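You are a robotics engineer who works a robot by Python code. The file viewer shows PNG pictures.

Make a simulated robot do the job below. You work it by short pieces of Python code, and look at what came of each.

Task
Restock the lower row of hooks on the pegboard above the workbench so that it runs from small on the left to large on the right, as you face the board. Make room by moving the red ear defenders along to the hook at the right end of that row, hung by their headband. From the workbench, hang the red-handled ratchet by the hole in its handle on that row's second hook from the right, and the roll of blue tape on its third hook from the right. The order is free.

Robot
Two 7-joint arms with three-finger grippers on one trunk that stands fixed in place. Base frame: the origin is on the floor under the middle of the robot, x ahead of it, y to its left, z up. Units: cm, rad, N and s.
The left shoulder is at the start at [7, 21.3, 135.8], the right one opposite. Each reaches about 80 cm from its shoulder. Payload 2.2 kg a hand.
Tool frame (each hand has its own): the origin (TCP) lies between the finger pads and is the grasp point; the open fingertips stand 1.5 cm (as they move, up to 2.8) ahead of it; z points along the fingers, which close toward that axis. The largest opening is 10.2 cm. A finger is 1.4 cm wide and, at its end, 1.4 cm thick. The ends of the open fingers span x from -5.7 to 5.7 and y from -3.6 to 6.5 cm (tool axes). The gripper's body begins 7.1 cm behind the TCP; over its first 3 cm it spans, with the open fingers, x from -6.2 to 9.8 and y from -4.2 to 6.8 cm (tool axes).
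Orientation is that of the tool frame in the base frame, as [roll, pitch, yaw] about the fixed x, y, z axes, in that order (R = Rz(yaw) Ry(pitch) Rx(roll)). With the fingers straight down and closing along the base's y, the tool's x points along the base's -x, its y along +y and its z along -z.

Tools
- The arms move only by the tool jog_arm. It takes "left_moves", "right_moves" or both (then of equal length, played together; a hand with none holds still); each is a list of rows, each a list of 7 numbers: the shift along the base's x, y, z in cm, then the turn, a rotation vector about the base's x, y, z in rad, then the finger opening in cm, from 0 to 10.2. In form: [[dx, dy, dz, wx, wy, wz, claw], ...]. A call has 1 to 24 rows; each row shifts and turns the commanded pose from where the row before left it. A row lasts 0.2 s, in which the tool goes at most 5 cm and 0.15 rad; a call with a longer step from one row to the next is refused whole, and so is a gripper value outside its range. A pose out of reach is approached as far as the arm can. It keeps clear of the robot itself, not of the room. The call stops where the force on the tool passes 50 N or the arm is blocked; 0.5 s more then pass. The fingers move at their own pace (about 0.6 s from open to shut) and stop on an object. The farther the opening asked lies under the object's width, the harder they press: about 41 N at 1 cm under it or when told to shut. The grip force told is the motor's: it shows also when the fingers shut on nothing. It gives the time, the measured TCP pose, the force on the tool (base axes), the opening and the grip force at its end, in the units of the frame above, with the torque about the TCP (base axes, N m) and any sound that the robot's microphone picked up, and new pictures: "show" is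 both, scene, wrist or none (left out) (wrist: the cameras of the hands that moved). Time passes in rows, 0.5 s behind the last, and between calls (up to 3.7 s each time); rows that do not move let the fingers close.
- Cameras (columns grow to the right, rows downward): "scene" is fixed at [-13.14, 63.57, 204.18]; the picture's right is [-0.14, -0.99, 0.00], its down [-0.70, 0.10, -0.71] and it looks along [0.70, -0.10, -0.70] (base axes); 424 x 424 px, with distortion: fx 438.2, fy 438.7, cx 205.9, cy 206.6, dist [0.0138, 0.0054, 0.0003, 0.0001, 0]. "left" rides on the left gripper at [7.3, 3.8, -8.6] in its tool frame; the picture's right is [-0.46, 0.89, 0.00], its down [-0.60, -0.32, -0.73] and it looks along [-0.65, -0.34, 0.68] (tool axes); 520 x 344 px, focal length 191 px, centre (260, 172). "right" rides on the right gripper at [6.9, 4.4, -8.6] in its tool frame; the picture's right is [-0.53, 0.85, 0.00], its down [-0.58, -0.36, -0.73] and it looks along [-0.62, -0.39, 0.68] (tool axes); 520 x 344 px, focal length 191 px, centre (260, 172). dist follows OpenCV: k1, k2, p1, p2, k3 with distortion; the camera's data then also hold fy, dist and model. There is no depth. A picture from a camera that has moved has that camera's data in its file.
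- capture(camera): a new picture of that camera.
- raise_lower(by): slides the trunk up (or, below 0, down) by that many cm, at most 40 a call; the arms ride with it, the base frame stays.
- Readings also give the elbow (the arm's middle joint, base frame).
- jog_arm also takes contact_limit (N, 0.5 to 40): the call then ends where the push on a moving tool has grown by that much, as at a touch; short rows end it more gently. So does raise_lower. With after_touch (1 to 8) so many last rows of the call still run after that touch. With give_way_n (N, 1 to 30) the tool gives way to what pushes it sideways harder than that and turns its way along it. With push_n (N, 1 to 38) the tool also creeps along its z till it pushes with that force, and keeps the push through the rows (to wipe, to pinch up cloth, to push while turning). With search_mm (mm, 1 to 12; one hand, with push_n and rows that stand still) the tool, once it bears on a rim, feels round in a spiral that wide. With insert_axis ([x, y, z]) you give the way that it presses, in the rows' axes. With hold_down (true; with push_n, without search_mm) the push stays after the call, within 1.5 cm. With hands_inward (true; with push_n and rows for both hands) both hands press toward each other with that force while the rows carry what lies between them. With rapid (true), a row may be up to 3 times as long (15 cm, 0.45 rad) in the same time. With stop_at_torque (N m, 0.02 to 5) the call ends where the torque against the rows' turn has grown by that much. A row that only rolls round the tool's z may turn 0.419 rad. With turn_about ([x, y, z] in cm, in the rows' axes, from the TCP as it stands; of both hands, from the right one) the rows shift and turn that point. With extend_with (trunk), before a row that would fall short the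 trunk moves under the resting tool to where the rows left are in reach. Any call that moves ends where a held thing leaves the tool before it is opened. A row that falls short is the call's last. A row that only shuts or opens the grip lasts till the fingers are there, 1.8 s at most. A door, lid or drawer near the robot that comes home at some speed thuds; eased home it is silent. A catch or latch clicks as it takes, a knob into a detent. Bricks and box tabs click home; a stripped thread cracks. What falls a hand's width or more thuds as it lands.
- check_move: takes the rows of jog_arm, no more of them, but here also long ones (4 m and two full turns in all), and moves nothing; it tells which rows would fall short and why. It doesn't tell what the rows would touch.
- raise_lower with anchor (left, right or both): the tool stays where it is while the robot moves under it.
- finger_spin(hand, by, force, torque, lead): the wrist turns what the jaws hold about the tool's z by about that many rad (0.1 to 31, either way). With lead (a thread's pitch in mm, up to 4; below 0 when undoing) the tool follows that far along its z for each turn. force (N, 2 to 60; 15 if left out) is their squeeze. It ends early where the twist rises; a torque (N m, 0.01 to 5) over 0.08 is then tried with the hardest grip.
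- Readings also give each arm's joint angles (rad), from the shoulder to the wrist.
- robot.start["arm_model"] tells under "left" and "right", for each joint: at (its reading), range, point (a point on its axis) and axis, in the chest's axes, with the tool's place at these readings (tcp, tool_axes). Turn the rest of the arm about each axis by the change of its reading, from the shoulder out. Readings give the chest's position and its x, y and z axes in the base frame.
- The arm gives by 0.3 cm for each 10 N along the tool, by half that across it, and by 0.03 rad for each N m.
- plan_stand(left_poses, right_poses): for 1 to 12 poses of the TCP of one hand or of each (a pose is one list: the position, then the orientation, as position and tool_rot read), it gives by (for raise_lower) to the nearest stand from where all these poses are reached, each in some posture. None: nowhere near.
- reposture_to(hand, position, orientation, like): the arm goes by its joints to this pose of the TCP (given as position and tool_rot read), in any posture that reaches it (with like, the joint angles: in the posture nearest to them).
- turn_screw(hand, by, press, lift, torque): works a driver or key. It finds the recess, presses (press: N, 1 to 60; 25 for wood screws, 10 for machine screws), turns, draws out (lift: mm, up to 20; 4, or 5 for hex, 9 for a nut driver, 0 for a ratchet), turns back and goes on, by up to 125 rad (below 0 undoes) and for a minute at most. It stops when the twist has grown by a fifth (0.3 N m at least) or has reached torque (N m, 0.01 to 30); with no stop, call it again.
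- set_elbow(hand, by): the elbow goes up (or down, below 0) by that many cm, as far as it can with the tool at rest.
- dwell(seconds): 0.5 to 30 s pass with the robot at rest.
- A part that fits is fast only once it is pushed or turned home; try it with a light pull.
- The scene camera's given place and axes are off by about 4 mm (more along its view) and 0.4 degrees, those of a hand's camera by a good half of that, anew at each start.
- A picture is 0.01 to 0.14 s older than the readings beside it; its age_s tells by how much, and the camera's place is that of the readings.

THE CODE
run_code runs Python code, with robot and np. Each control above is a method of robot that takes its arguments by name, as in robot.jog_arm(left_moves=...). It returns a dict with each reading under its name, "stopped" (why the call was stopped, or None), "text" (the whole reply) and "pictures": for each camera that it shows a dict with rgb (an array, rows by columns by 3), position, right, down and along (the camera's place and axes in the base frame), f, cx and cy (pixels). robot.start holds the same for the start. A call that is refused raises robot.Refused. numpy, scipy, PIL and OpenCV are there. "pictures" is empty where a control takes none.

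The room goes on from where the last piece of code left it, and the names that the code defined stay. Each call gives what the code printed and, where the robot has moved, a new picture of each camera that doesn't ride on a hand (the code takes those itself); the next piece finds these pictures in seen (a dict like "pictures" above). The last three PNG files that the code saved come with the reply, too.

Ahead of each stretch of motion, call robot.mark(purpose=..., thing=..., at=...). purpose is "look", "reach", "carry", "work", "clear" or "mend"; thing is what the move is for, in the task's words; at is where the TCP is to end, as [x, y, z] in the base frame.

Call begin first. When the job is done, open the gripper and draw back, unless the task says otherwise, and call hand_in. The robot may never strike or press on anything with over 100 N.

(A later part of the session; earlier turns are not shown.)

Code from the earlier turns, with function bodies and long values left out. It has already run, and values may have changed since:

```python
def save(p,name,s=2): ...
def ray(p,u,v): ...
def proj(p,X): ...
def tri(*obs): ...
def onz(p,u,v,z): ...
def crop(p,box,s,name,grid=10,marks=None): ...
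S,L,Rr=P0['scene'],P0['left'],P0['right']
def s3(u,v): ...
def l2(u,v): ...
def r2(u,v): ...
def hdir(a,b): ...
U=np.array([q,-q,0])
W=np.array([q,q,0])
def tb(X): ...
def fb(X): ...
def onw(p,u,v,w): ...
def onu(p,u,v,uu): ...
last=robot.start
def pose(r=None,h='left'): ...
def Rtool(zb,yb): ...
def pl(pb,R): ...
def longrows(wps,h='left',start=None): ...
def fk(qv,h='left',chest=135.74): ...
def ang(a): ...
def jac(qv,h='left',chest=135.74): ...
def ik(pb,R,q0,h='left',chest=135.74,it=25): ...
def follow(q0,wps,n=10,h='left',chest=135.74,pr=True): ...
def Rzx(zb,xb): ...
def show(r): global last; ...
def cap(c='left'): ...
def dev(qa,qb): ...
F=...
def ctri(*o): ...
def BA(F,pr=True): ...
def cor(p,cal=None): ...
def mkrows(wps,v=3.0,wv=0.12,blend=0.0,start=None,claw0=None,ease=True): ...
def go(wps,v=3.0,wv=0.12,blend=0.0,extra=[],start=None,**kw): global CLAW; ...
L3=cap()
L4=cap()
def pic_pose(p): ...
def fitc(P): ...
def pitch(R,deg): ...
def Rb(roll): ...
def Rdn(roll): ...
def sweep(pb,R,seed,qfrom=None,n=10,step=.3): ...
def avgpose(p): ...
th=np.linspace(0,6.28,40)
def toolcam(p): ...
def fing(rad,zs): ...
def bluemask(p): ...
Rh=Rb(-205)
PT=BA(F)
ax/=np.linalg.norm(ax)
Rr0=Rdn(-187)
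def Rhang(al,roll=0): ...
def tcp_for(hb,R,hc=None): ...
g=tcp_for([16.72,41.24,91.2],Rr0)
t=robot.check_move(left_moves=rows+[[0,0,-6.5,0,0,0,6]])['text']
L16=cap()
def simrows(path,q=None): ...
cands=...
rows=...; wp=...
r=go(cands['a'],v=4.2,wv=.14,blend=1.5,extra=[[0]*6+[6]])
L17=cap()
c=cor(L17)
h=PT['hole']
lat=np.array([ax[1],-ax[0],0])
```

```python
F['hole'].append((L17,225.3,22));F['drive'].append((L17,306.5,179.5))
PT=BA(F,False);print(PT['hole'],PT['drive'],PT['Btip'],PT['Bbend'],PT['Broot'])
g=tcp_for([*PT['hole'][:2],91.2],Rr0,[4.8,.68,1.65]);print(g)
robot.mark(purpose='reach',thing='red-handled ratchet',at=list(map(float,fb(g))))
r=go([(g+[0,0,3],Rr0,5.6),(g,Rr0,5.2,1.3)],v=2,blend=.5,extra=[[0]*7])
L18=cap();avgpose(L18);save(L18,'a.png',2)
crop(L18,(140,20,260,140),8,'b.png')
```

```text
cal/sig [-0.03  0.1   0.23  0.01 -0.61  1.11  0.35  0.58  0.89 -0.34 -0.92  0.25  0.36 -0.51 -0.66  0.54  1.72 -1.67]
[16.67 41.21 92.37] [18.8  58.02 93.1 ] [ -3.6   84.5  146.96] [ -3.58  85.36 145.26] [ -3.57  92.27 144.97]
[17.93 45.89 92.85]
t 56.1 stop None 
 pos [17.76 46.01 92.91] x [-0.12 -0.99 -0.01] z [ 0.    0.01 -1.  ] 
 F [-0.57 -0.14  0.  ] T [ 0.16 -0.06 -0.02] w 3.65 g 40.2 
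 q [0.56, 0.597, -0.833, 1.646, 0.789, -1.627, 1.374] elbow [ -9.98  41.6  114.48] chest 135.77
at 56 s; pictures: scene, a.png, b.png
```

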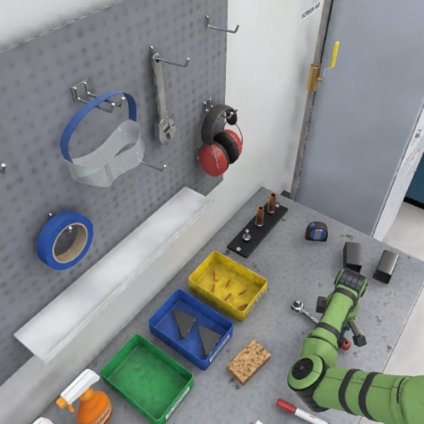

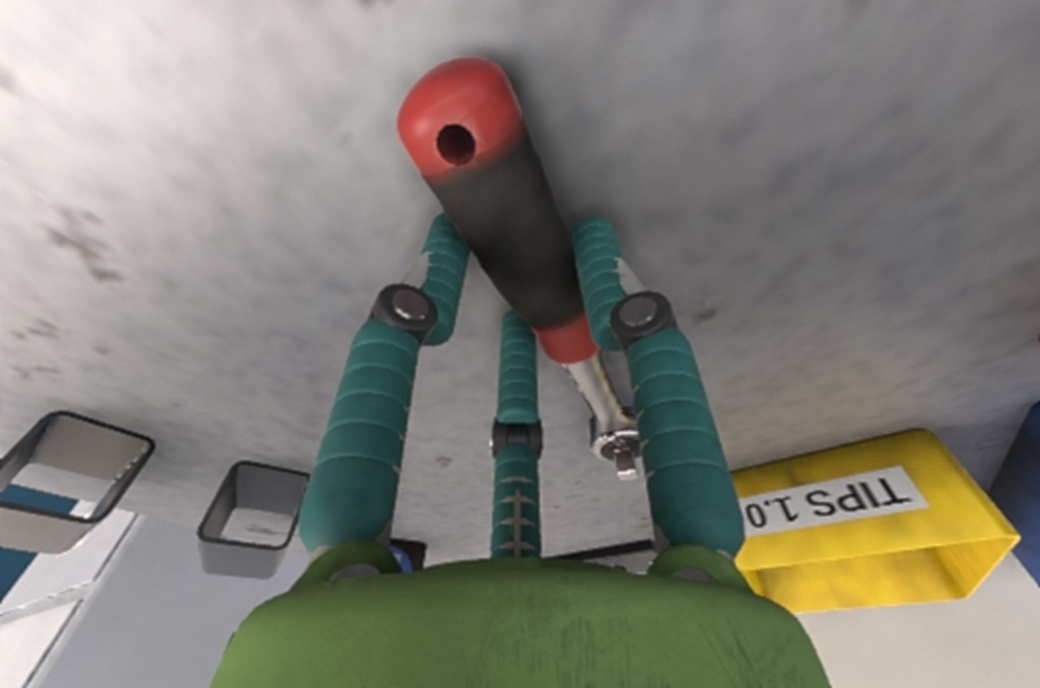

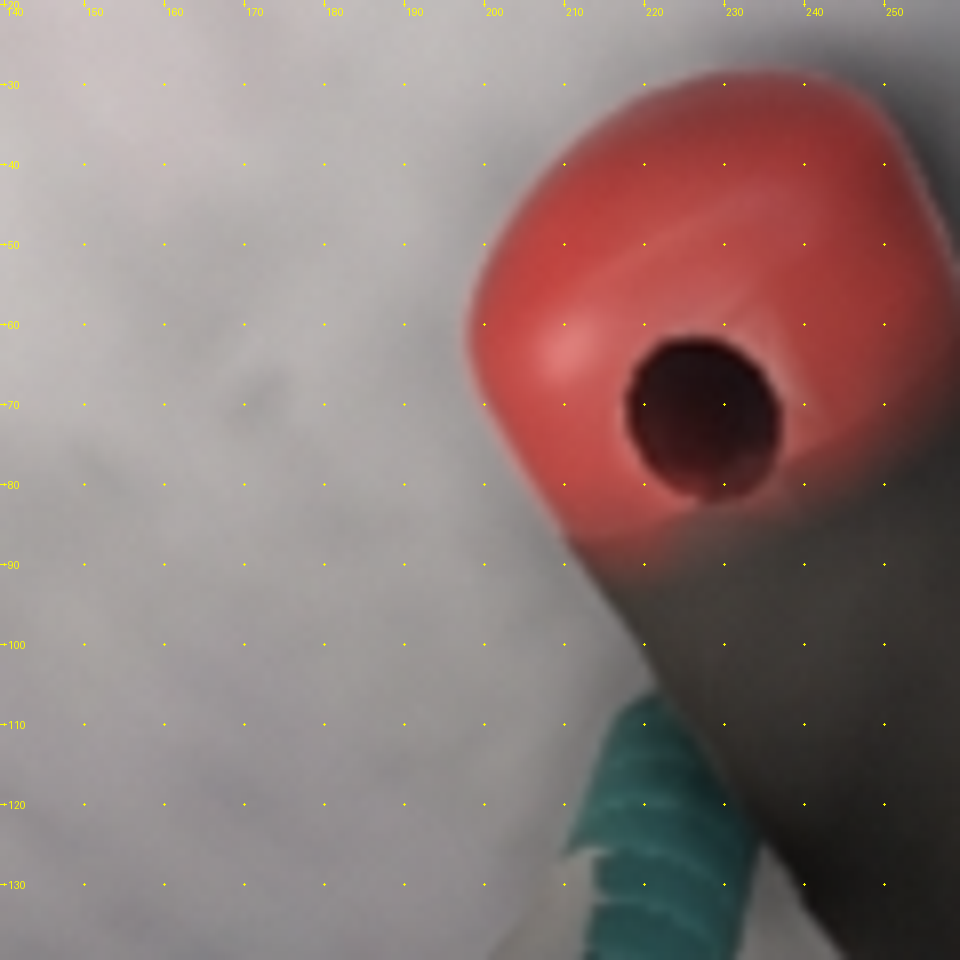

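```python
robot.mark(purpose='carry',thing='red-handled ratchet',at=list(map(float,fb([-4.3,87,140.2]))))
r=go([([17.7,46.1,95.8],Rr0,0)],v=.9)
L19=cap();avgpose(L19);save(L19,'a.png',2)
crop(L19,(180,20,280,110),10,'b.png',grid=5);crop(L19,(260,150,340,250),10,'c.png',grid=5)
```

```text
t 57.8 stop None 
 pos [17.78 45.94 95.72] x [-0.12 -0.99  0.01] z [-0.   -0.01 -1.  ] 
 F [-0.64  0.35 -1.9 ] T [-0.17  0.03  0.  ] w 3.65 g 40.2 
 q [0.586, 0.613, -0.803, 1.709, 0.833, -1.703, 1.393] elbow [ -9.82  42.36 115.5 ] chest 135.77
at 58 s; pictures: scene, a.png, b.png, c.png
```

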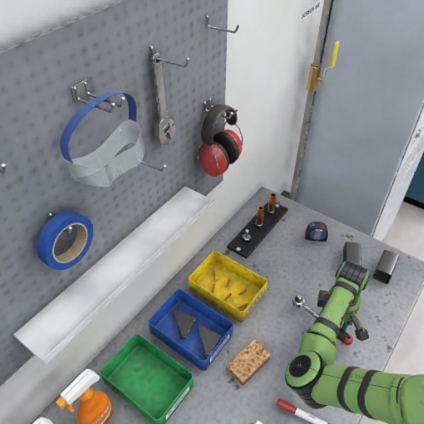

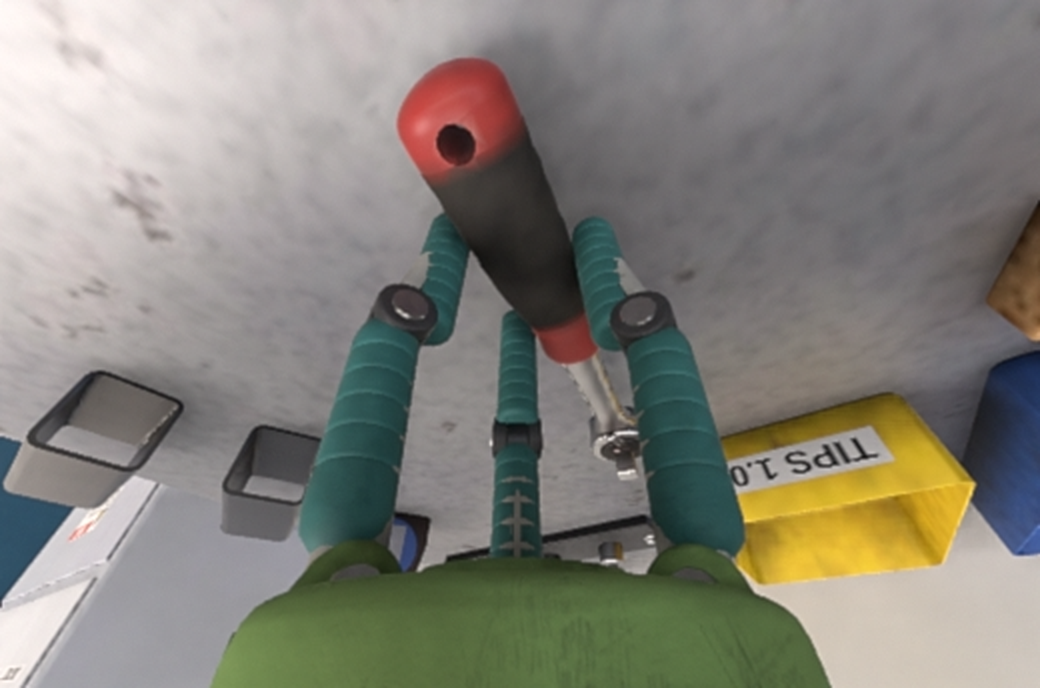

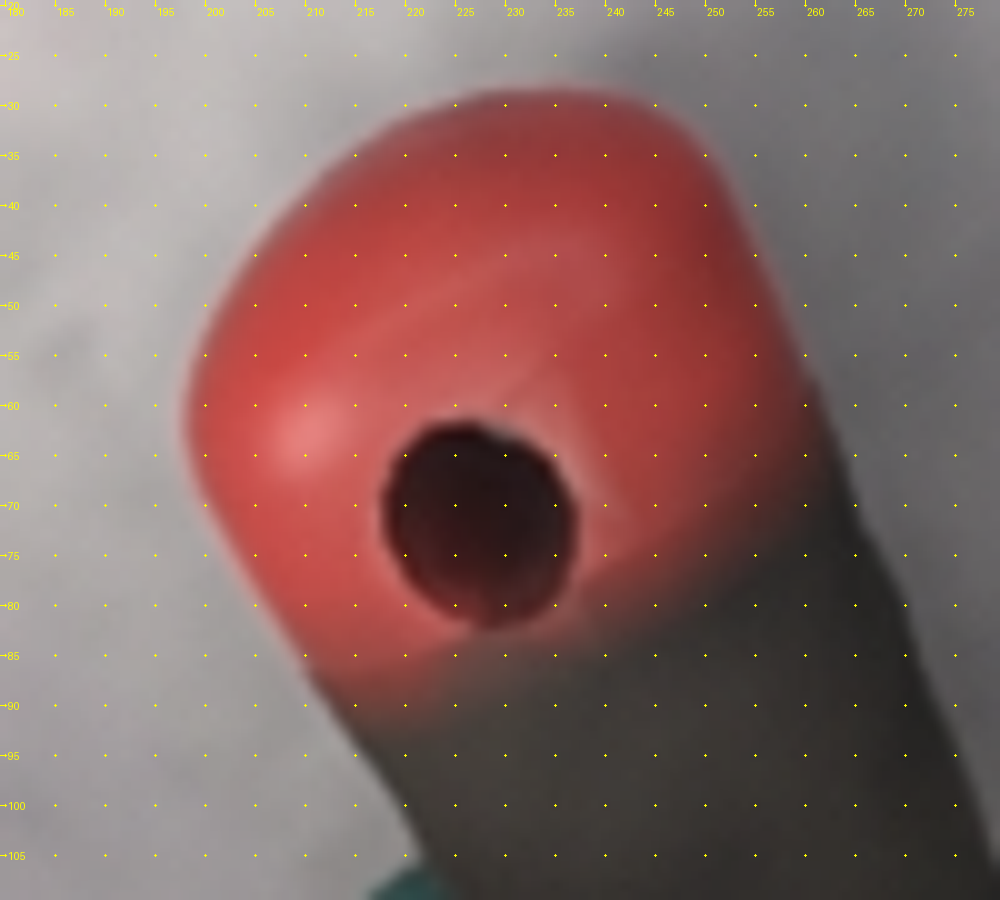

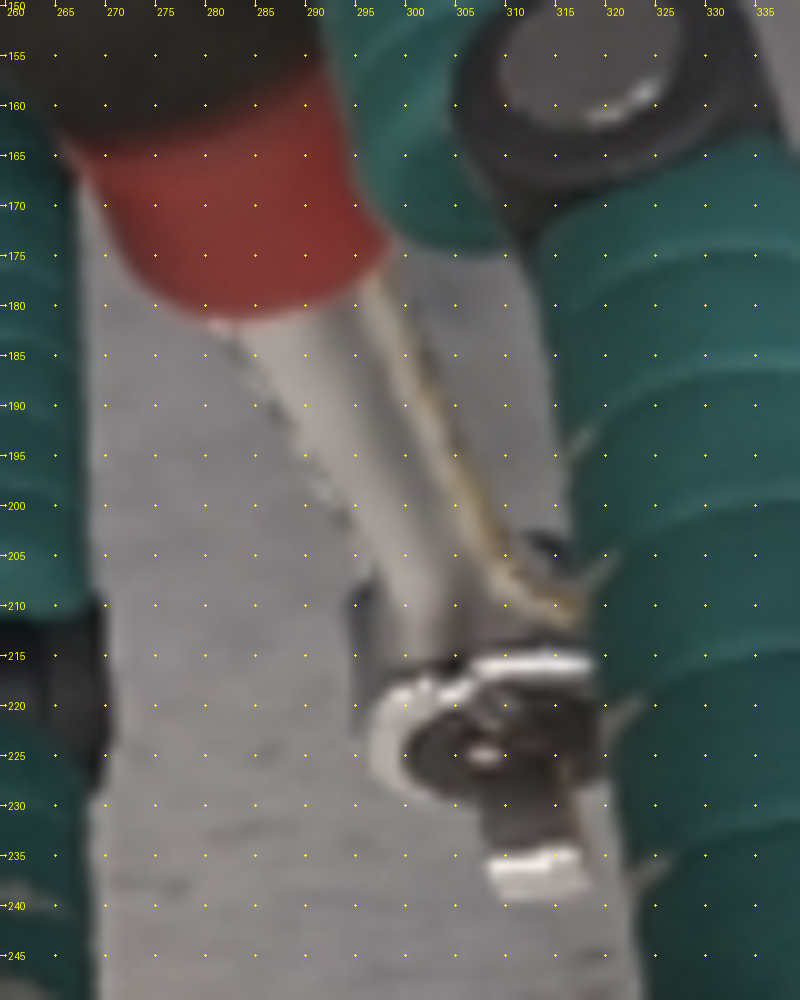

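```python
tc=toolcam(L19)
def ontz(u,v,z): return onz(tc,u,v,z)
zt=tb(L18['tcp'])[2]-PT['hole'][2];print('zt',zt)
HT=ontz(227.3,71.6,.52);print('hole top',HT,'from world',L18['R'].inv().apply(onz(cor(L18),227.4,71.8,PT['hole'][2])-L18['tcp']))
print('rim',fitc([ontz(u,v,.54) for u,v in [(226,61.3),(220,64),(217.5,70),(220.5,78.5),(228.5,82.3),(235,79),(237.3,72),(234,64.5)]]))
for z in (-.2,0,-.4):
    D=ontz(313.2,237,z);print(D,np.linalg.norm((D-HT)[:2]))
D=ontz(313.2,237,-.2)
o,d=ray(tc,310.5,224);hb=o+d*(D[0]-o[0])/d[0];print('head face centre',hb)
c=cor(L17);h=PT['hole'];h2=tb(onz(c,225.3,22,h[2]))
crop(L17,(210,5,245,40),26,'a.png',grid=5,marks=[proj(c,fb(h2+[.43*np.cos(t),.43*np.sin(t),dz])) for t in th for dz in (0,-2.2)])
crop(L19,(210,40,255,90),18,'b.png',grid=5,marks=[proj(tc,HT+[.43*np.cos(t),.43*np.sin(t),dz]) for t in th for dz in (0,2.2)])
# wire thickness
c=cor(L3);T=fb(PT['Btip']);d1=fb(PT['Bbend']-PT['Btip']);print(np.linalg.norm(d1),np.degrees(np.arctan2(-d1[2],d1@W)));d1/=np.linalg.norm(d1)
for cc_,pts in ((cor(L3),[(235,64.5),(240.3,64.2),(240.7,73.5),(236.3,82.5),(231.5,82),(231.5,73)]),(cor(L4),[(298,88),(303.5,88.3),(304,95),(299.5,101.3),(294.5,100.3),(294.3,93.7)])):
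    Q=[]
    for u,v in pts:
        o,d=ray(cc_,u,v);Q.append(o+d*((T-o)@d1)/(d@d1))
    Q=np.array(Q);print(np.linalg.norm(Q[:3]-Q[3:],axis=1))
```

```text
zt 0.5171343569105744
hole top [4.89 0.97 0.52] from world [4.89 0.98 0.48]
rim (array([4.86, 0.96, 0.44]), np.float64(0.011252349450556087))
[-12.08  -0.21  -0.2 ] 17.014704455019746
[-12.54  -0.3    0.  ] 17.477873710112462
[-11.63  -0.11  -0.4 ] 16.5517677429315
head face centre [-12.08  -0.22   1.24]
1.9112777951983155 63.00026435695421
[0.47 0.5  0.45]
[0.52 0.53 0.49]
at 58 s; pictures: a.png, b.png
```

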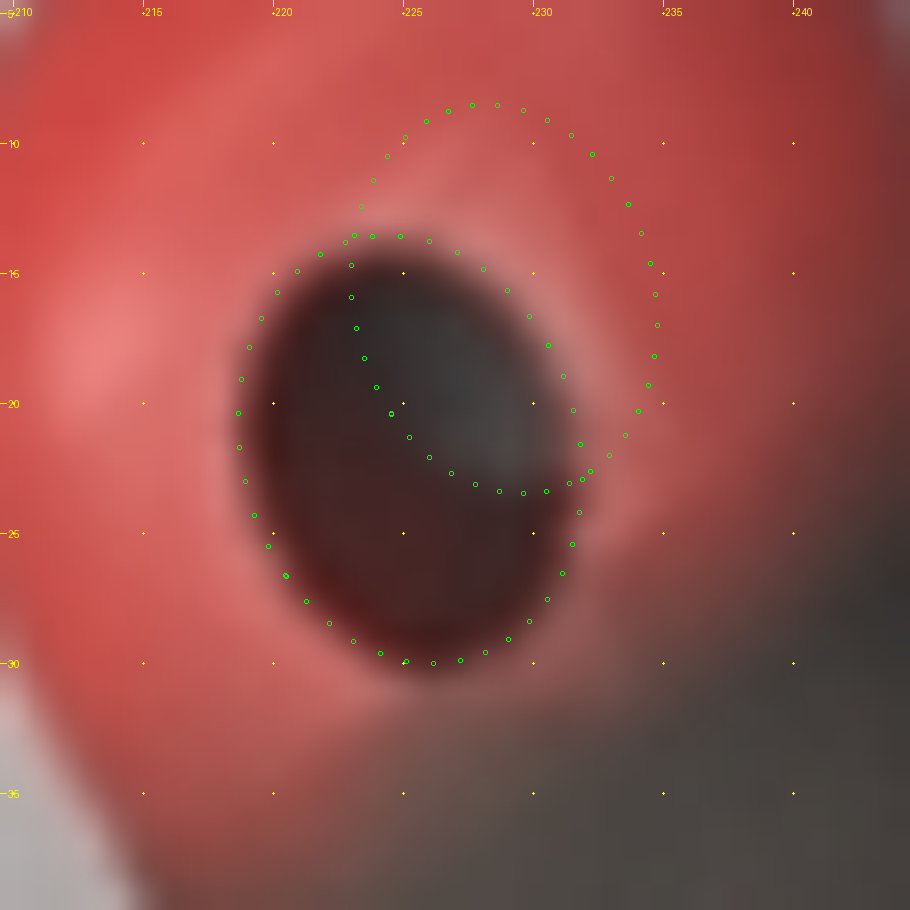

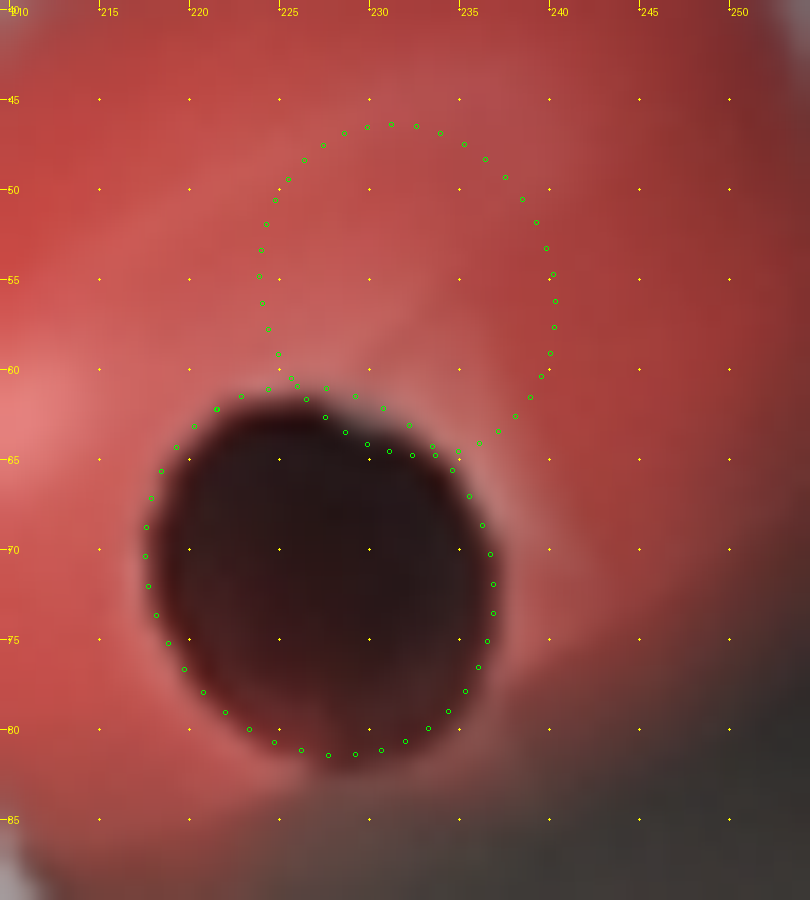

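```python
HT=np.array([4.87,.965,.52]);HC=HT+[0,0,1.1];HB=HT+[0,0,2.2]
TIP=PT['Btip'].copy();BEND=PT['Bbend'].copy();BEND[0]=TIP[0]
A1,A2=62.5,2.5
d1=np.array([0,np.cos(np.radians(A1)),-np.sin(np.radians(A1))]);d2=np.array([0,np.cos(np.radians(A2)),-np.sin(np.radians(A2))])
BEND=TIP+1.92*d1
def wire(s): return BEND+s*(d1 if s<0 else d2)
def thread(s,l=1.15,k=.33):
    a,b=wire(s-l),wire(s+l);d=(b-a)/np.linalg.norm(b-a);m=(a+b)/2
    e=(BEND-m)-d*((BEND-m)@d)
    return m+(1-k)*e,np.degrees(np.arctan2(-d[2],d[1]))
ROLL=24
def tw(s,roll=None,off=(0,0,0)):
    c,al=thread(s);R=Rhang(al,ROLL if roll is None else roll);return (tcp_for(c+np.array(off),R),R,0)
Rp=Rhang(A1,ROLL)
pre=tcp_for(TIP,Rp,HB+[1.75,0,1.2]);print(pre,proj(tc,HB+[1.75,0,1.2]))
wpc=[([16,48.5,102],Rhang(85,-197),0,2.5),([8,60,123],Rhang(62,-255),0),([0,71,142],Rhang(60,-318),0),(pre,Rp,0)]
rows,path=mkrows(wpc,v=3.6,wv=.135,blend=1.5);print(len(rows))
print(robot.check_move(left_moves=rows[:24])['text']);Q=simrows(path);print(Q[::3],Q[-1])
wt=[tw(s) for s in (-3.6,-1.2,-.6,0,.6,1.2)]+[tw(3,4)]
print(robot.check_move(left_moves=longrows(wpc+wt))['text'])
follow(Q[-1,:7],[(str(i),w_[0],w_[1]) for i,w_ in enumerate(wt)])
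```

```text
[ -1.78  76.97 147.46] [215.34  14.79]
24
every row is in reach
[[ 0.59  0.62 -0.8   1.72  0.84 -1.72  1.38  0.  ]
 [ 0.69  0.73 -0.79  1.86  0.89 -1.83  1.24  0.  ]
 [ 0.85  0.85 -0.81  1.96  0.95 -1.94  0.9   0.  ]
 [ 1.01  0.99 -0.82  2.02  0.99 -1.99  0.47  0.  ]
 [ 1.18  1.1  -0.8   1.99  1.04 -1.98 -0.04  0.  ]
 [ 1.41  1.14 -0.86  1.81  1.09 -2.01 -0.63  0.  ]
 [ 1.72  1.12 -1.03  1.55  1.09 -2.01 -1.24  0.01]
 [ 1.99  0.95 -1.14  1.02  0.96 -1.97 -1.99  0.  ]] [ 2.11  0.8  -1.2   0.65  0.89 -1.89 -2.31  0.  ]
Traceback (most recent call last):
  File "code50", line 21, in <module>
    print(robot.check_move(left_moves=longrows(wpc+wt))['text'])
                                      ~~~~~~~~^^^^^^^^
  File "code5", line 14, in longrows
    for pb,Rn,c in wps:
        ^^^^^^^
ValueError: too many values to unpack (expected 3)
at 58 s; pictures: scene
```

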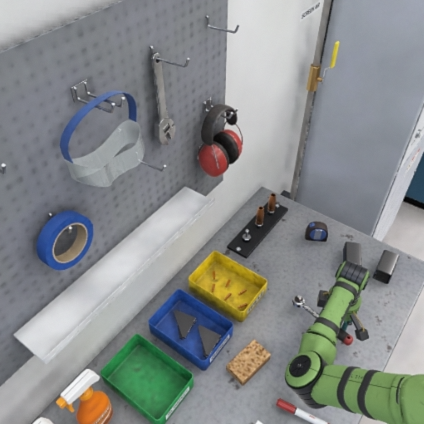

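```python
r=robot.raise_lower(by=4.0);show(r);CH=r['chest position'][2]
wpc=[([15.5,49.5,106],Rhang(82,-200),0,2.8),([8,60,124],Rhang(60,-257),0),([0,71,142],Rhang(58,-318),0),(pre,Rp,0)]
rows,path=mkrows(wpc,v=3.6,wv=.135,blend=1.5);print(len(rows))
print(robot.check_move(left_moves=rows[:24])['text'])
print(robot.check_move(left_moves=longrows([w_[:3] for w_ in wpc+wt]))['text'])
follow(last['left_joint angles'],[(str(i),w_[0],w_[1]) for i,w_ in enumerate(wpc+wt)],chest=CH)
```

```text
t 59.0 stop None 
 pos [17.92 46.1  99.57] x [-0.12 -0.99  0.01] z [-0.   -0.01 -1.  ] 
 F [ 0.42 -1.13 -2.4 ] T [-0.21  0.04  0.03] w 3.65 g 40.3 
 q [0.59, 0.614, -0.806, 1.707, 0.836, -1.703, 1.395] elbow [ -9.91  42.31 119.43] chest 139.72
23
every row is in reach
every row is in reach
0 [ 0.68  0.75 -0.81  1.88  0.85 -1.79  1.22] err 0.000 elbow [-12.09  44.97 122.64]
1 [ 1.06  1.12 -0.85  2.07  0.94 -1.89  0.13] err 0.000 elbow [-18.63  48.52 133.91]
2 [ 1.59  1.13 -0.87  1.54  0.99 -1.99 -1.54] err 0.000 elbow [-18.4   49.09 141.87]
3 [ 1.9   0.91 -1.    0.9   0.83 -1.94 -2.23] err 0.000 elbow [-12.55  49.11 147.88]
4 [ 1.95  0.86 -1.02  0.73  0.79 -1.87 -2.32] err 0.000 elbow [-11.33  48.8  149.13]
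5 [ 1.9   0.87 -1.01  0.73  0.81 -1.82 -2.31] err 0.000 elbow [-11.5   49.13 148.03]
6 [ 1.7   1.09 -0.98  1.19  0.83 -1.7  -2.1 ] err 0.000 elbow [-17.    49.32 143.32]
7 [ 1.5   1.26 -1.    1.5   0.71 -1.43 -1.88] err 0.000 elbow [-21.71  48.01 140.48]
8 [ 1.35  1.36 -1.07  1.64  0.41 -1.18 -1.6 ] err 0.000 elbow [-24.27  46.82 139.08]
9 [ 1.23  1.37 -1.12  1.62  0.07 -1.04 -1.32] err 0.000 elbow [-24.61  46.59 138.06]
10 [ 1.27  1.38 -1.16  1.54  0.07 -0.95 -1.67] err 0.000 elbow [-24.82  46.49 138.33]
at 59 s; pictures: scene
```

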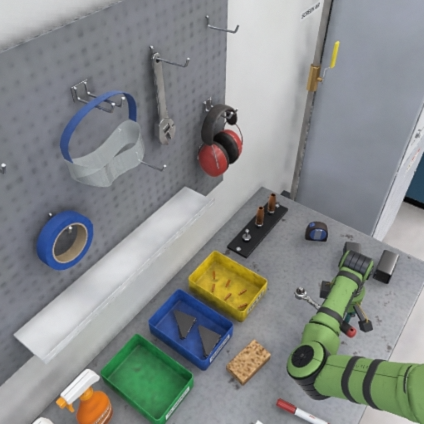

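```python
r=go(wpc,v=3.6,wv=.135,blend=1.5,extra=[[0]*7])
L20=cap();avgpose(L20);save(L20,'a.png',2);S20=cap('scene')
def tw2w(p,x): return p['tcp']+p['R'].apply(x)
def views(Lp,Sp):
    c=cor(Lp)
    crop(Lp,(170,0,280,100),10,'b.png',grid=5,marks=[proj(c,fb(TIP)),proj(c,fb(BEND)),proj(tc,HT)])
    crop(Sp,(140,135,200,195),16,'c.png',grid=5,marks=[proj(cor(S),fb(TIP)),proj(cor(S),tw2w(Lp,HT))])
    print('tip in tool',Lp['R'].inv().apply(fb(TIP)-Lp['tcp']),'rel HB',Lp['R'].inv().apply(fb(TIP)-Lp['tcp'])-HB)
views(L20,S20)
```

```text
t 65.3 stop None 
 pos [ -1.74  76.83 147.67] x [-0.41  0.81  0.42] z [-0.    0.46 -0.89] 
 F [-0.28 -0.85 -3.1 ] T [0.08 0.07 0.01] w 3.65 g 39.9 
 q [1.925, 0.902, -1.028, 0.883, 0.85, -1.937, -2.229] elbow [-12.48  48.88 148.22] chest 139.76
tip in tool [6.6  1.01 4.07] rel HB [1.73 0.04 1.35]
at 65 s; pictures: scene, a.png, b.png, c.png
```

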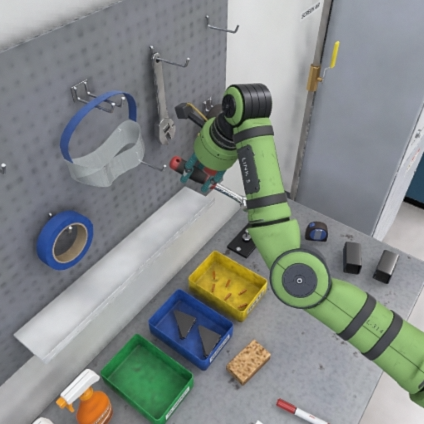

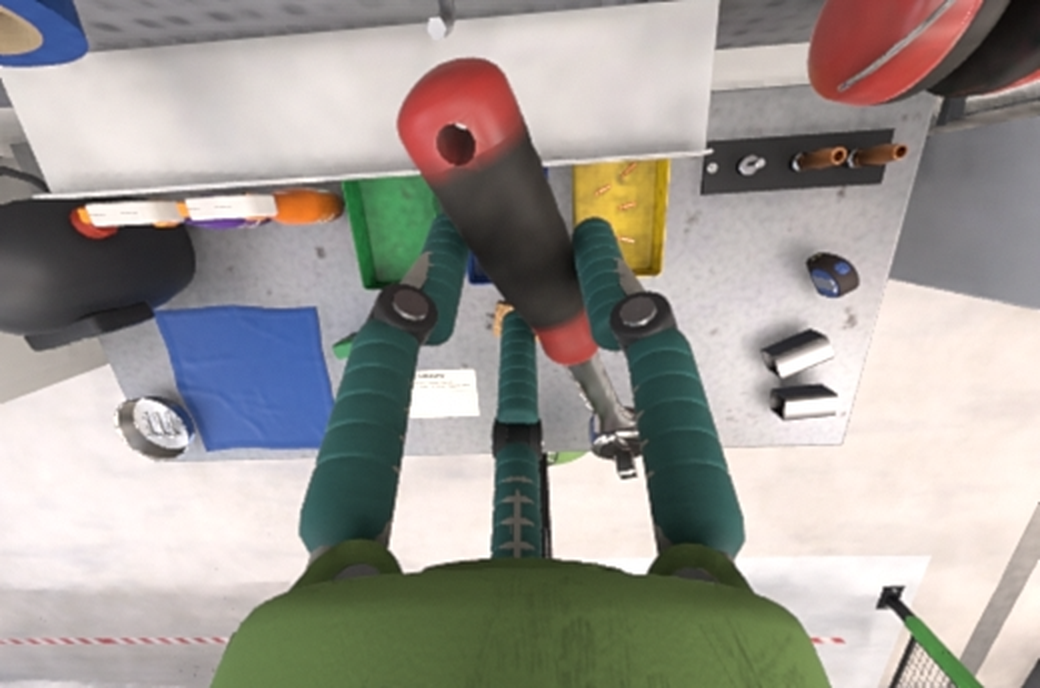

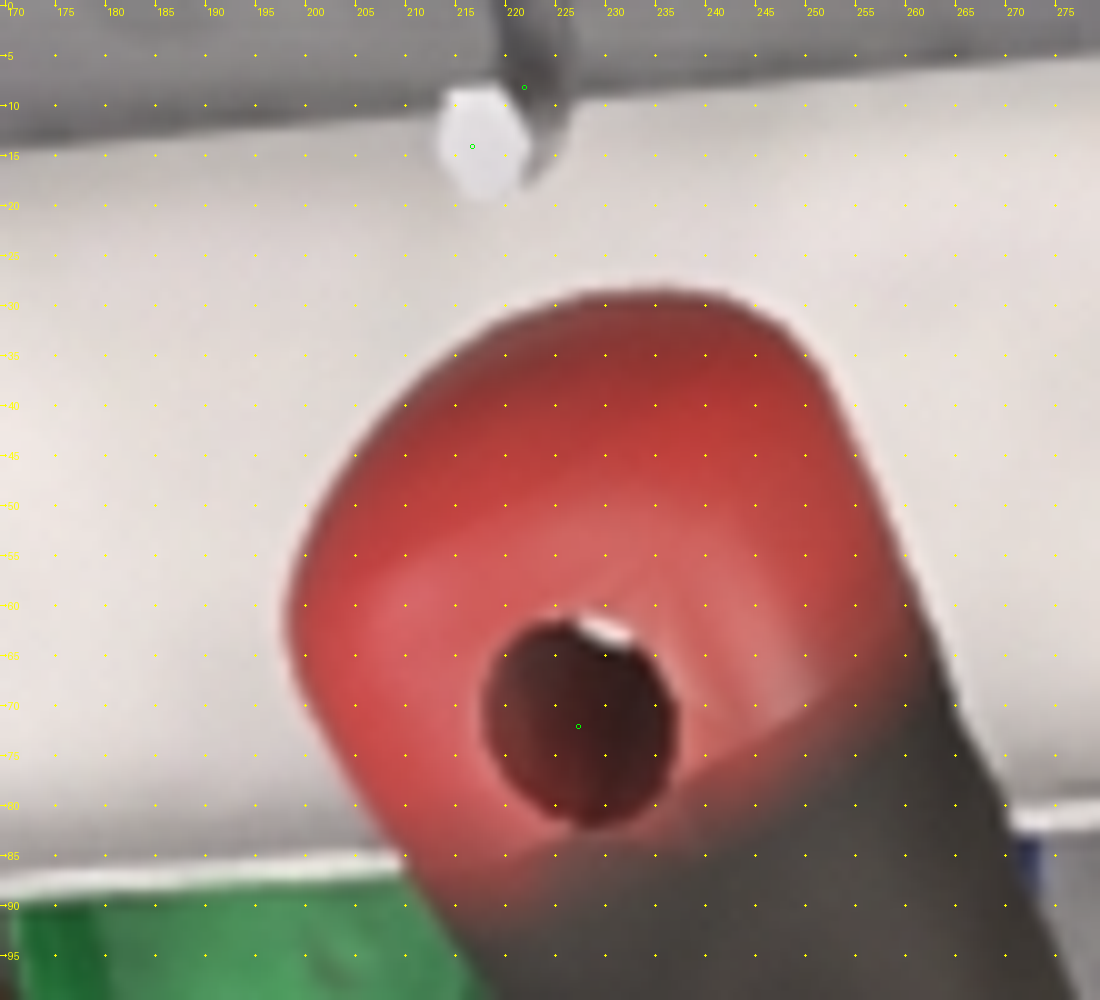

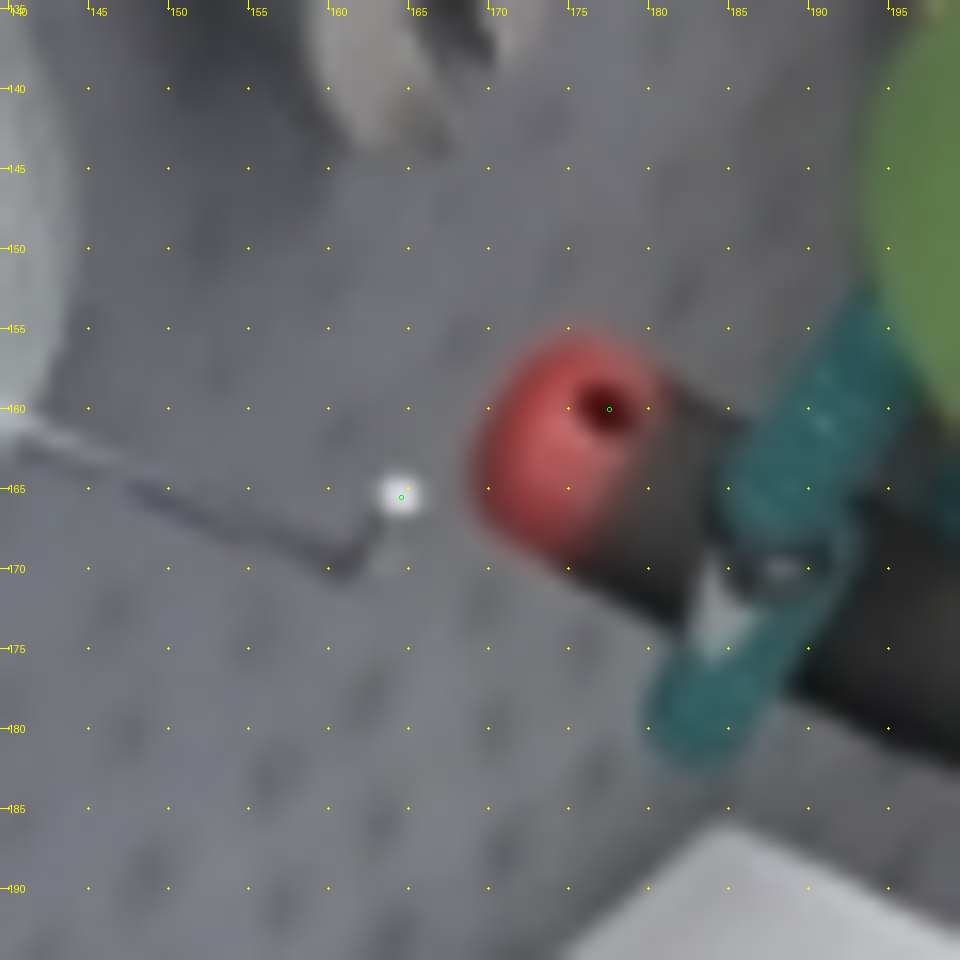

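```python
tt=ontz(217.7,13.6,4.07);print(tt,tt-HB,'bend',ontz(223,11,4.07+1.9)-tt)
# pose of the hand as the picture fixes it against the hook
Rc=L20['R'];Pc=fb(TIP)-Rc.apply(tt);print(tb(Pc),tb(L20['tcp']))
A1=64.;d1=np.array([0,np.cos(np.radians(A1)),-np.sin(np.radians(A1))]);BEND=TIP+1.92*d1
CMD=(Pc,Rc)
def gorel(wps,**kw):
    global CMD
    r=go(wps,start=CMD,**kw)
    CMD=(fb(wps[-1][0]),wps[-1][1]) if not r['stopped'] else pose(r)
    return r
Rp=Rhang(63,ROLL)
r=gorel([(tcp_for(TIP,Rp,HB+[0,0,.55]),Rp,0)],v=.6,extra=[[0]*7]*2)
L21=cap();avgpose(L21);S21=cap('scene');views(L21,S21)
def dark(Sp,c0,rad=3.2):
    a=Sp['rgb'][...,0].astype(float);yy,xx=np.mgrid[:a.shape[0],:a.shape[1]];c0=np.array(c0,float)
    for k in range(4):
        m=np.hypot(xx-c0[0],yy-c0[1])<rad;w_=np.clip((a[m].min()+np.percentile(a[m],85))/2+10-a[m],0,None);c0=np.array([xx[m]@w_,yy[m]@w_])/w_.sum()
    return c0
print('S20 hole',dark(S20,(177.2,160)),'model',proj(cor(S),Pc+Rc.apply(HT)))
pm=proj(cor(S),CMD[0]+CMD[1].apply(HT));print('S21 hole',dark(S21,pm),'model',pm)
```

```text
[6.6  1.07 4.07] [1.73 0.1  1.35] bend [-0.11 -0.06  1.9 ]
[ -1.87  76.89 147.64] [ -1.82  76.91 147.65]
t 67.4 stop None 
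 pos [ -2.55  78.76 147.61] x [-0.41  0.81  0.42] z [-0.    0.46 -0.89] 
 F [-0.78 -0.21 -3.2 ] T [0.15 0.04 0.01] w 3.65 g 40.3 
 q [1.963, 0.855, -1.044, 0.723, 0.812, -1.862, -2.314] elbow [-11.12  48.59 149.22] chest 139.76
tip in tool [4.79 1.06 3.26] rel HB [-0.08  0.09  0.54]
S20 hole [179.35 161.11] model [177.46 160.31]
S21 hole [170.03 159.18] model [168.47 158.43]
at 67 s; pictures: scene, b.png, c.png
```

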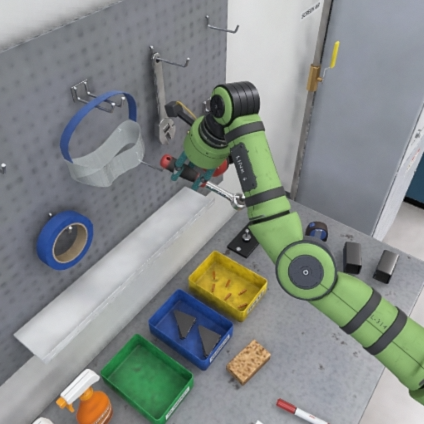

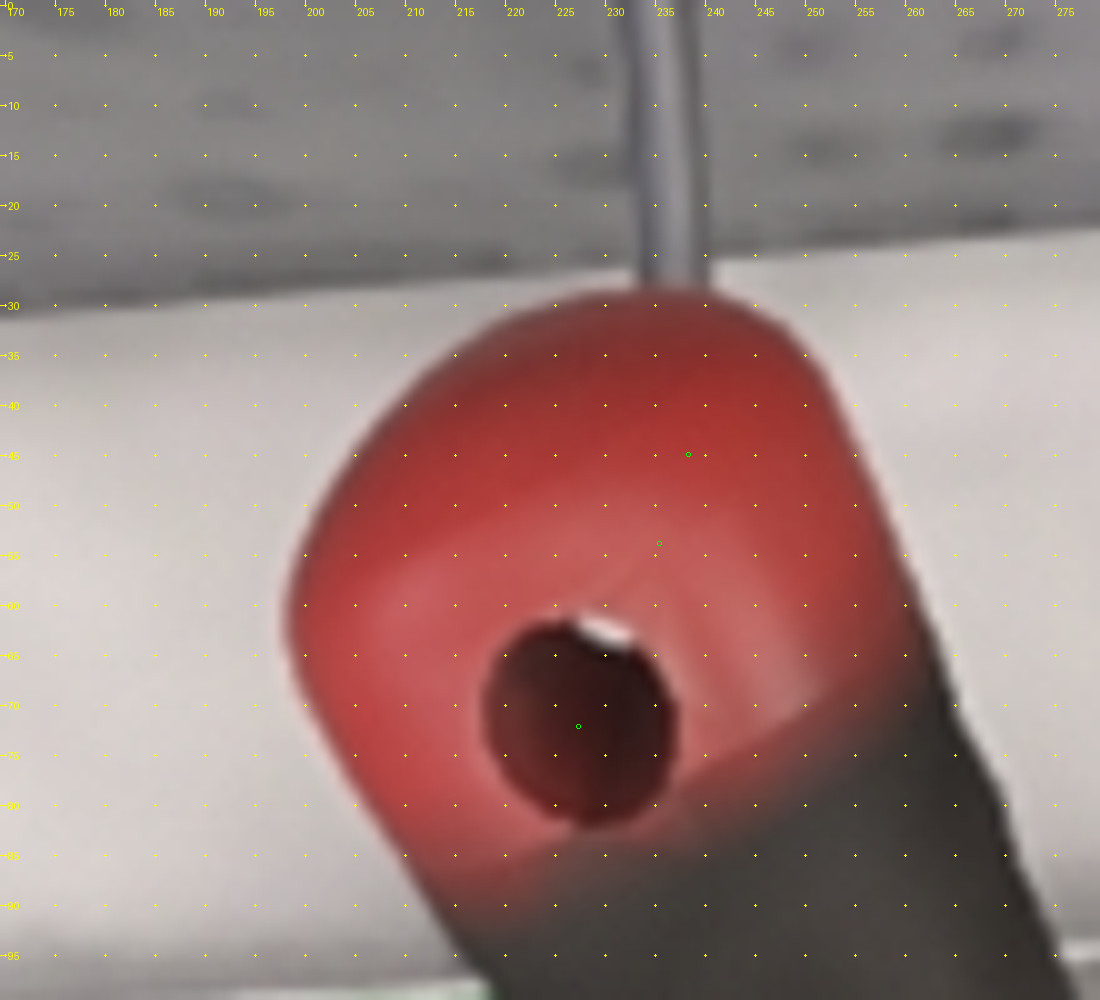

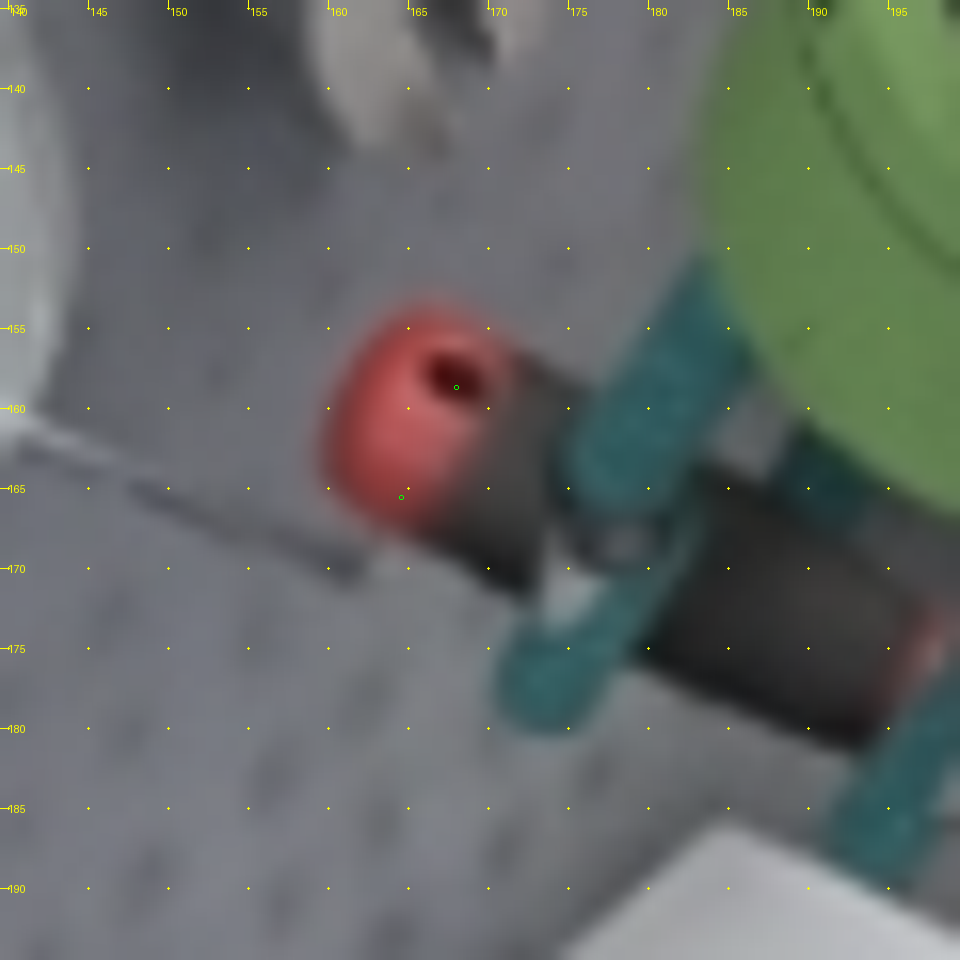

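```python
def shank_off(cmd,pts):
    o=dict(L21);o['tcp'],o['R']=cmd;c=cor(o);out=[]
    for u,v in pts:
        oo,d=ray(c,u,v);n=fb(np.cross([1,0,0],d2));X=tb(oo+d*((fb(BEND)-oo)@n)/(d@n));out.append(X)
    return np.array(out)
so=shank_off(CMD,[(236.9,25),(235.3,0)]);print(so,TIP)
du=np.clip(so[0,0]-TIP[0],-.1,.1)*.7
CMD=(CMD[0]-du*U,CMD[1])
tgt=(tcp_for(wire(-1.45),Rp),Rp,0)
r=gorel([tgt],v=.3,contact_limit=4,extra=[[0]*7]*3)
print(r['text'][-300:])
L22=cap();avgpose(L22);S22=cap('scene');views(L22,S22)
```

```text
[[ -3.47  86.33 145.19]
 [ -3.44  87.55 145.14]] [ -3.6   84.5  146.96]
t 70.2 stop None 
 pos [ -2.47  79.67 145.75] x [-0.41  0.81  0.42] z [-0.    0.46 -0.89] 
 F [ 0.14 -0.14 -2.5 ] T [0.13 0.07 0.  ] w 3.65 g 40.1 
 q [1.913, 0.874, -1.033, 0.737, 0.822, -1.826, -2.304] elbow [-11.63  48.95 148.32] chest 139.83
.12, -1.524, 1.297, -0.583, 1.929, -1.742]
right_elbow: [22.63, -22.12, 165.6]
left joints allow a turn about the tool's z of: [0.698, -5.585]
trunk travel left (down, up): [-93.5, 0.5]
chest position: [-0.0, 0.01, 139.83]
chest axes: [[1.0, 0.0, -0.0003], [0.0, 1.0, -0.0003], [0.0003, 0.0003, 1.0]]
tip in tool [4.83 1.01 1.1 ] rel HB [-0.04  0.04 -1.62]
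at 70 s; pictures: scene, b.png, c.png
```

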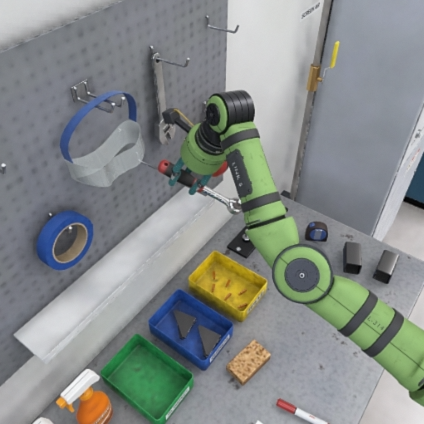

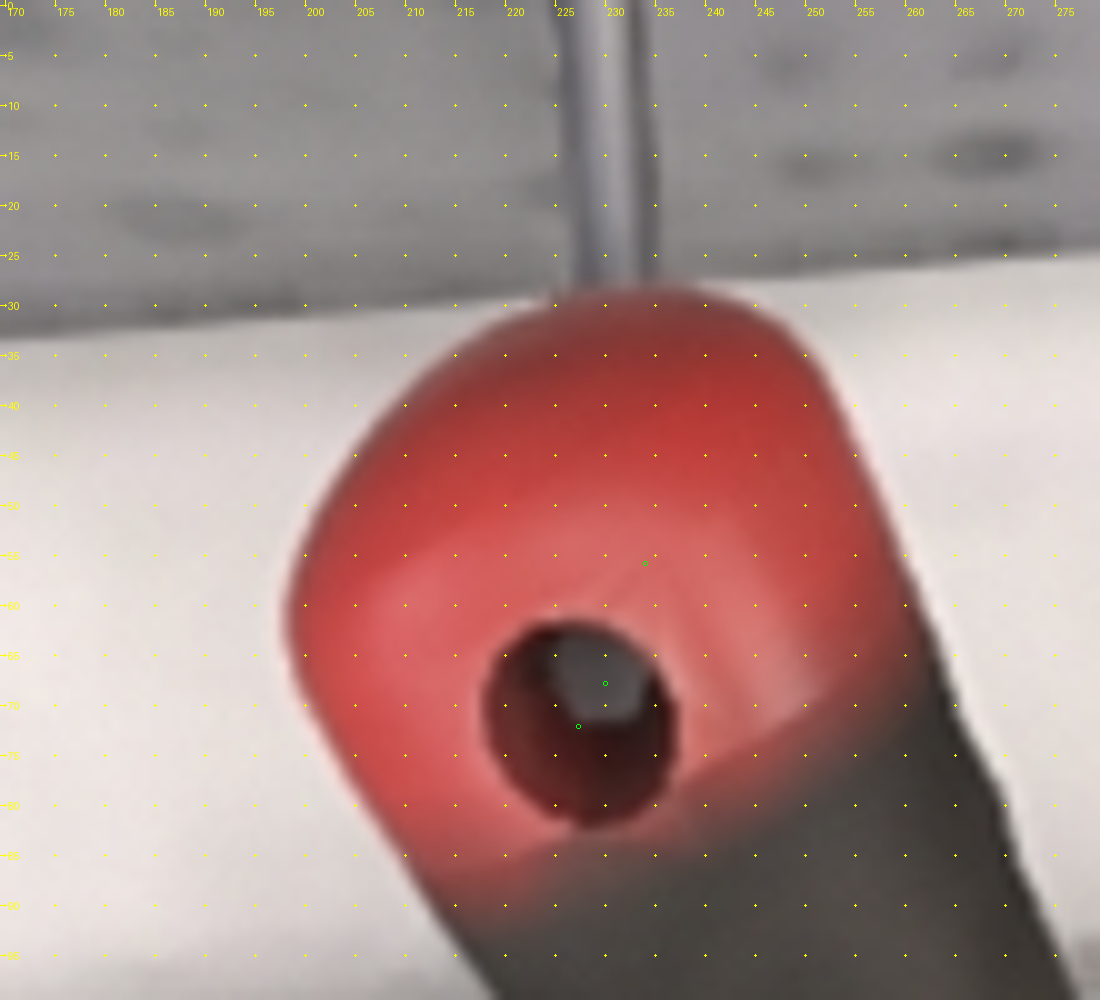

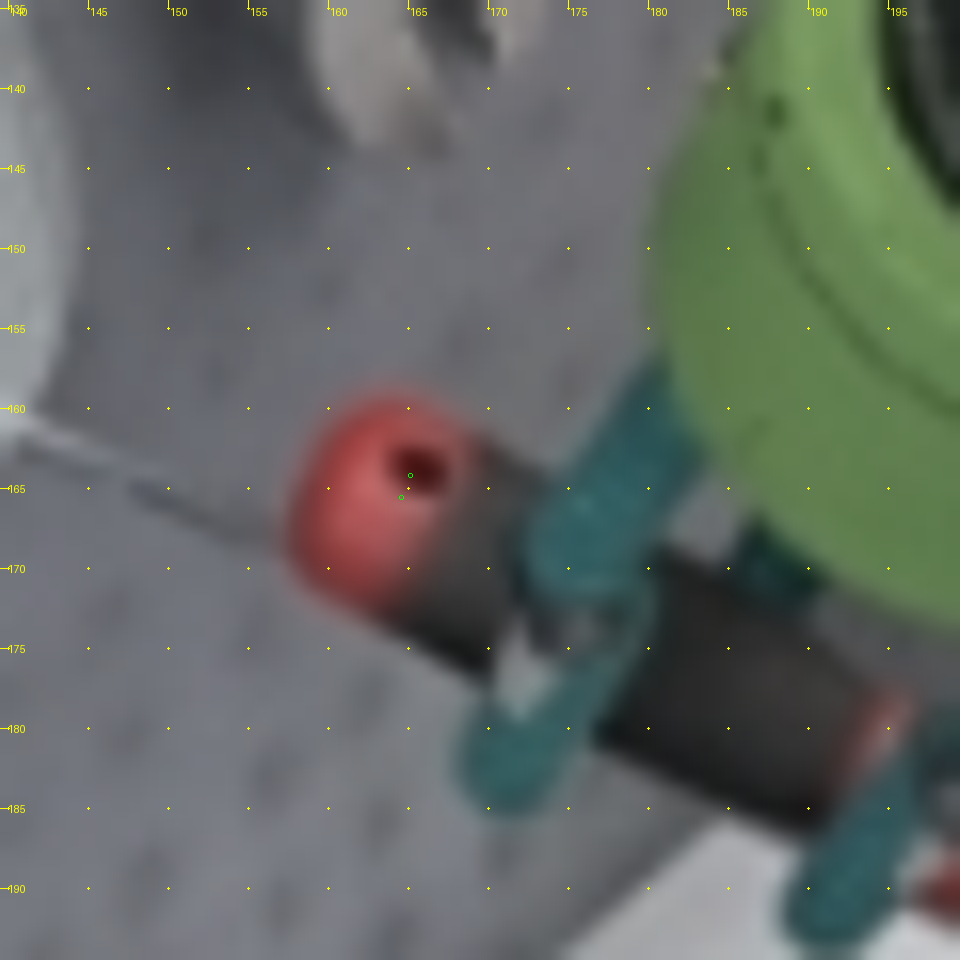

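```python
tt=ontz(229.3,66.3,1.12);print(tt-HT)
Pc=fb(TIP)-CMD[1].apply(tt);print(tb(Pc),tb(CMD[0]));CMD=(Pc,CMD[1])
def thr(ss,**kw):
    global CMD
    wps=[tw(*np.atleast_1d(s)) for s in ss]
    rows=longrows(wps,start=CMD)+[[0]*7]*3
    r=robot.jog_arm(left_moves=rows,**kw);show(r)
    CMD=(fb(wps[-1][0]),wps[-1][1]) if not r['stopped'] else pose(r)
    return r
r=thr(np.r_[-1.3,np.linspace(-1.15,0,14)],contact_limit=6)
L23=cap();avgpose(L23);S23=cap('scene');views(L23,S23)
def state(p):
    z=tb(p['R'].apply([0,0,1]));print('hole centre',tb(tw2w(p,HC)),'alpha',np.degrees(np.arctan2(-z[2],z[1])),'bend rel centre (tool)',p['R'].inv().apply(fb(BEND)-p['tcp'])-HC)
state(L23)
```

```text
[0.03 0.04 0.6 ]
[ -2.52  79.64 145.74] [ -2.5   79.65 145.78]
t 73.5 stop stopped in row 14 (left hand): the force on the tool changed by as much as was asked; the commanded pose now lies on the row's line, as far along as the tool got 
 pos [ -2.34  80.49 143.41] x [-0.41  0.62  0.67] z [ 0.01  0.73 -0.68] 
 F [-0.92 -2.9  -0.9 ] T [0.18 0.1  0.05] w 3.72 g 40.9 
 q [1.663, 1.173, -1.038, 1.344, 0.831, -1.595, -2.002] elbow [-19.47  48.71 142.37] chest 139.44
tip in tool [5.37 1.12 0.43] rel HB [ 0.5   0.16 -2.29]
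hole centre [ -3.53  85.01 145.77] alpha 42.77106041863255 bend rel centre (tool) [-0.13 -0.14  0.6 ]
at 74 s; pictures: scene, b.png, c.png
```

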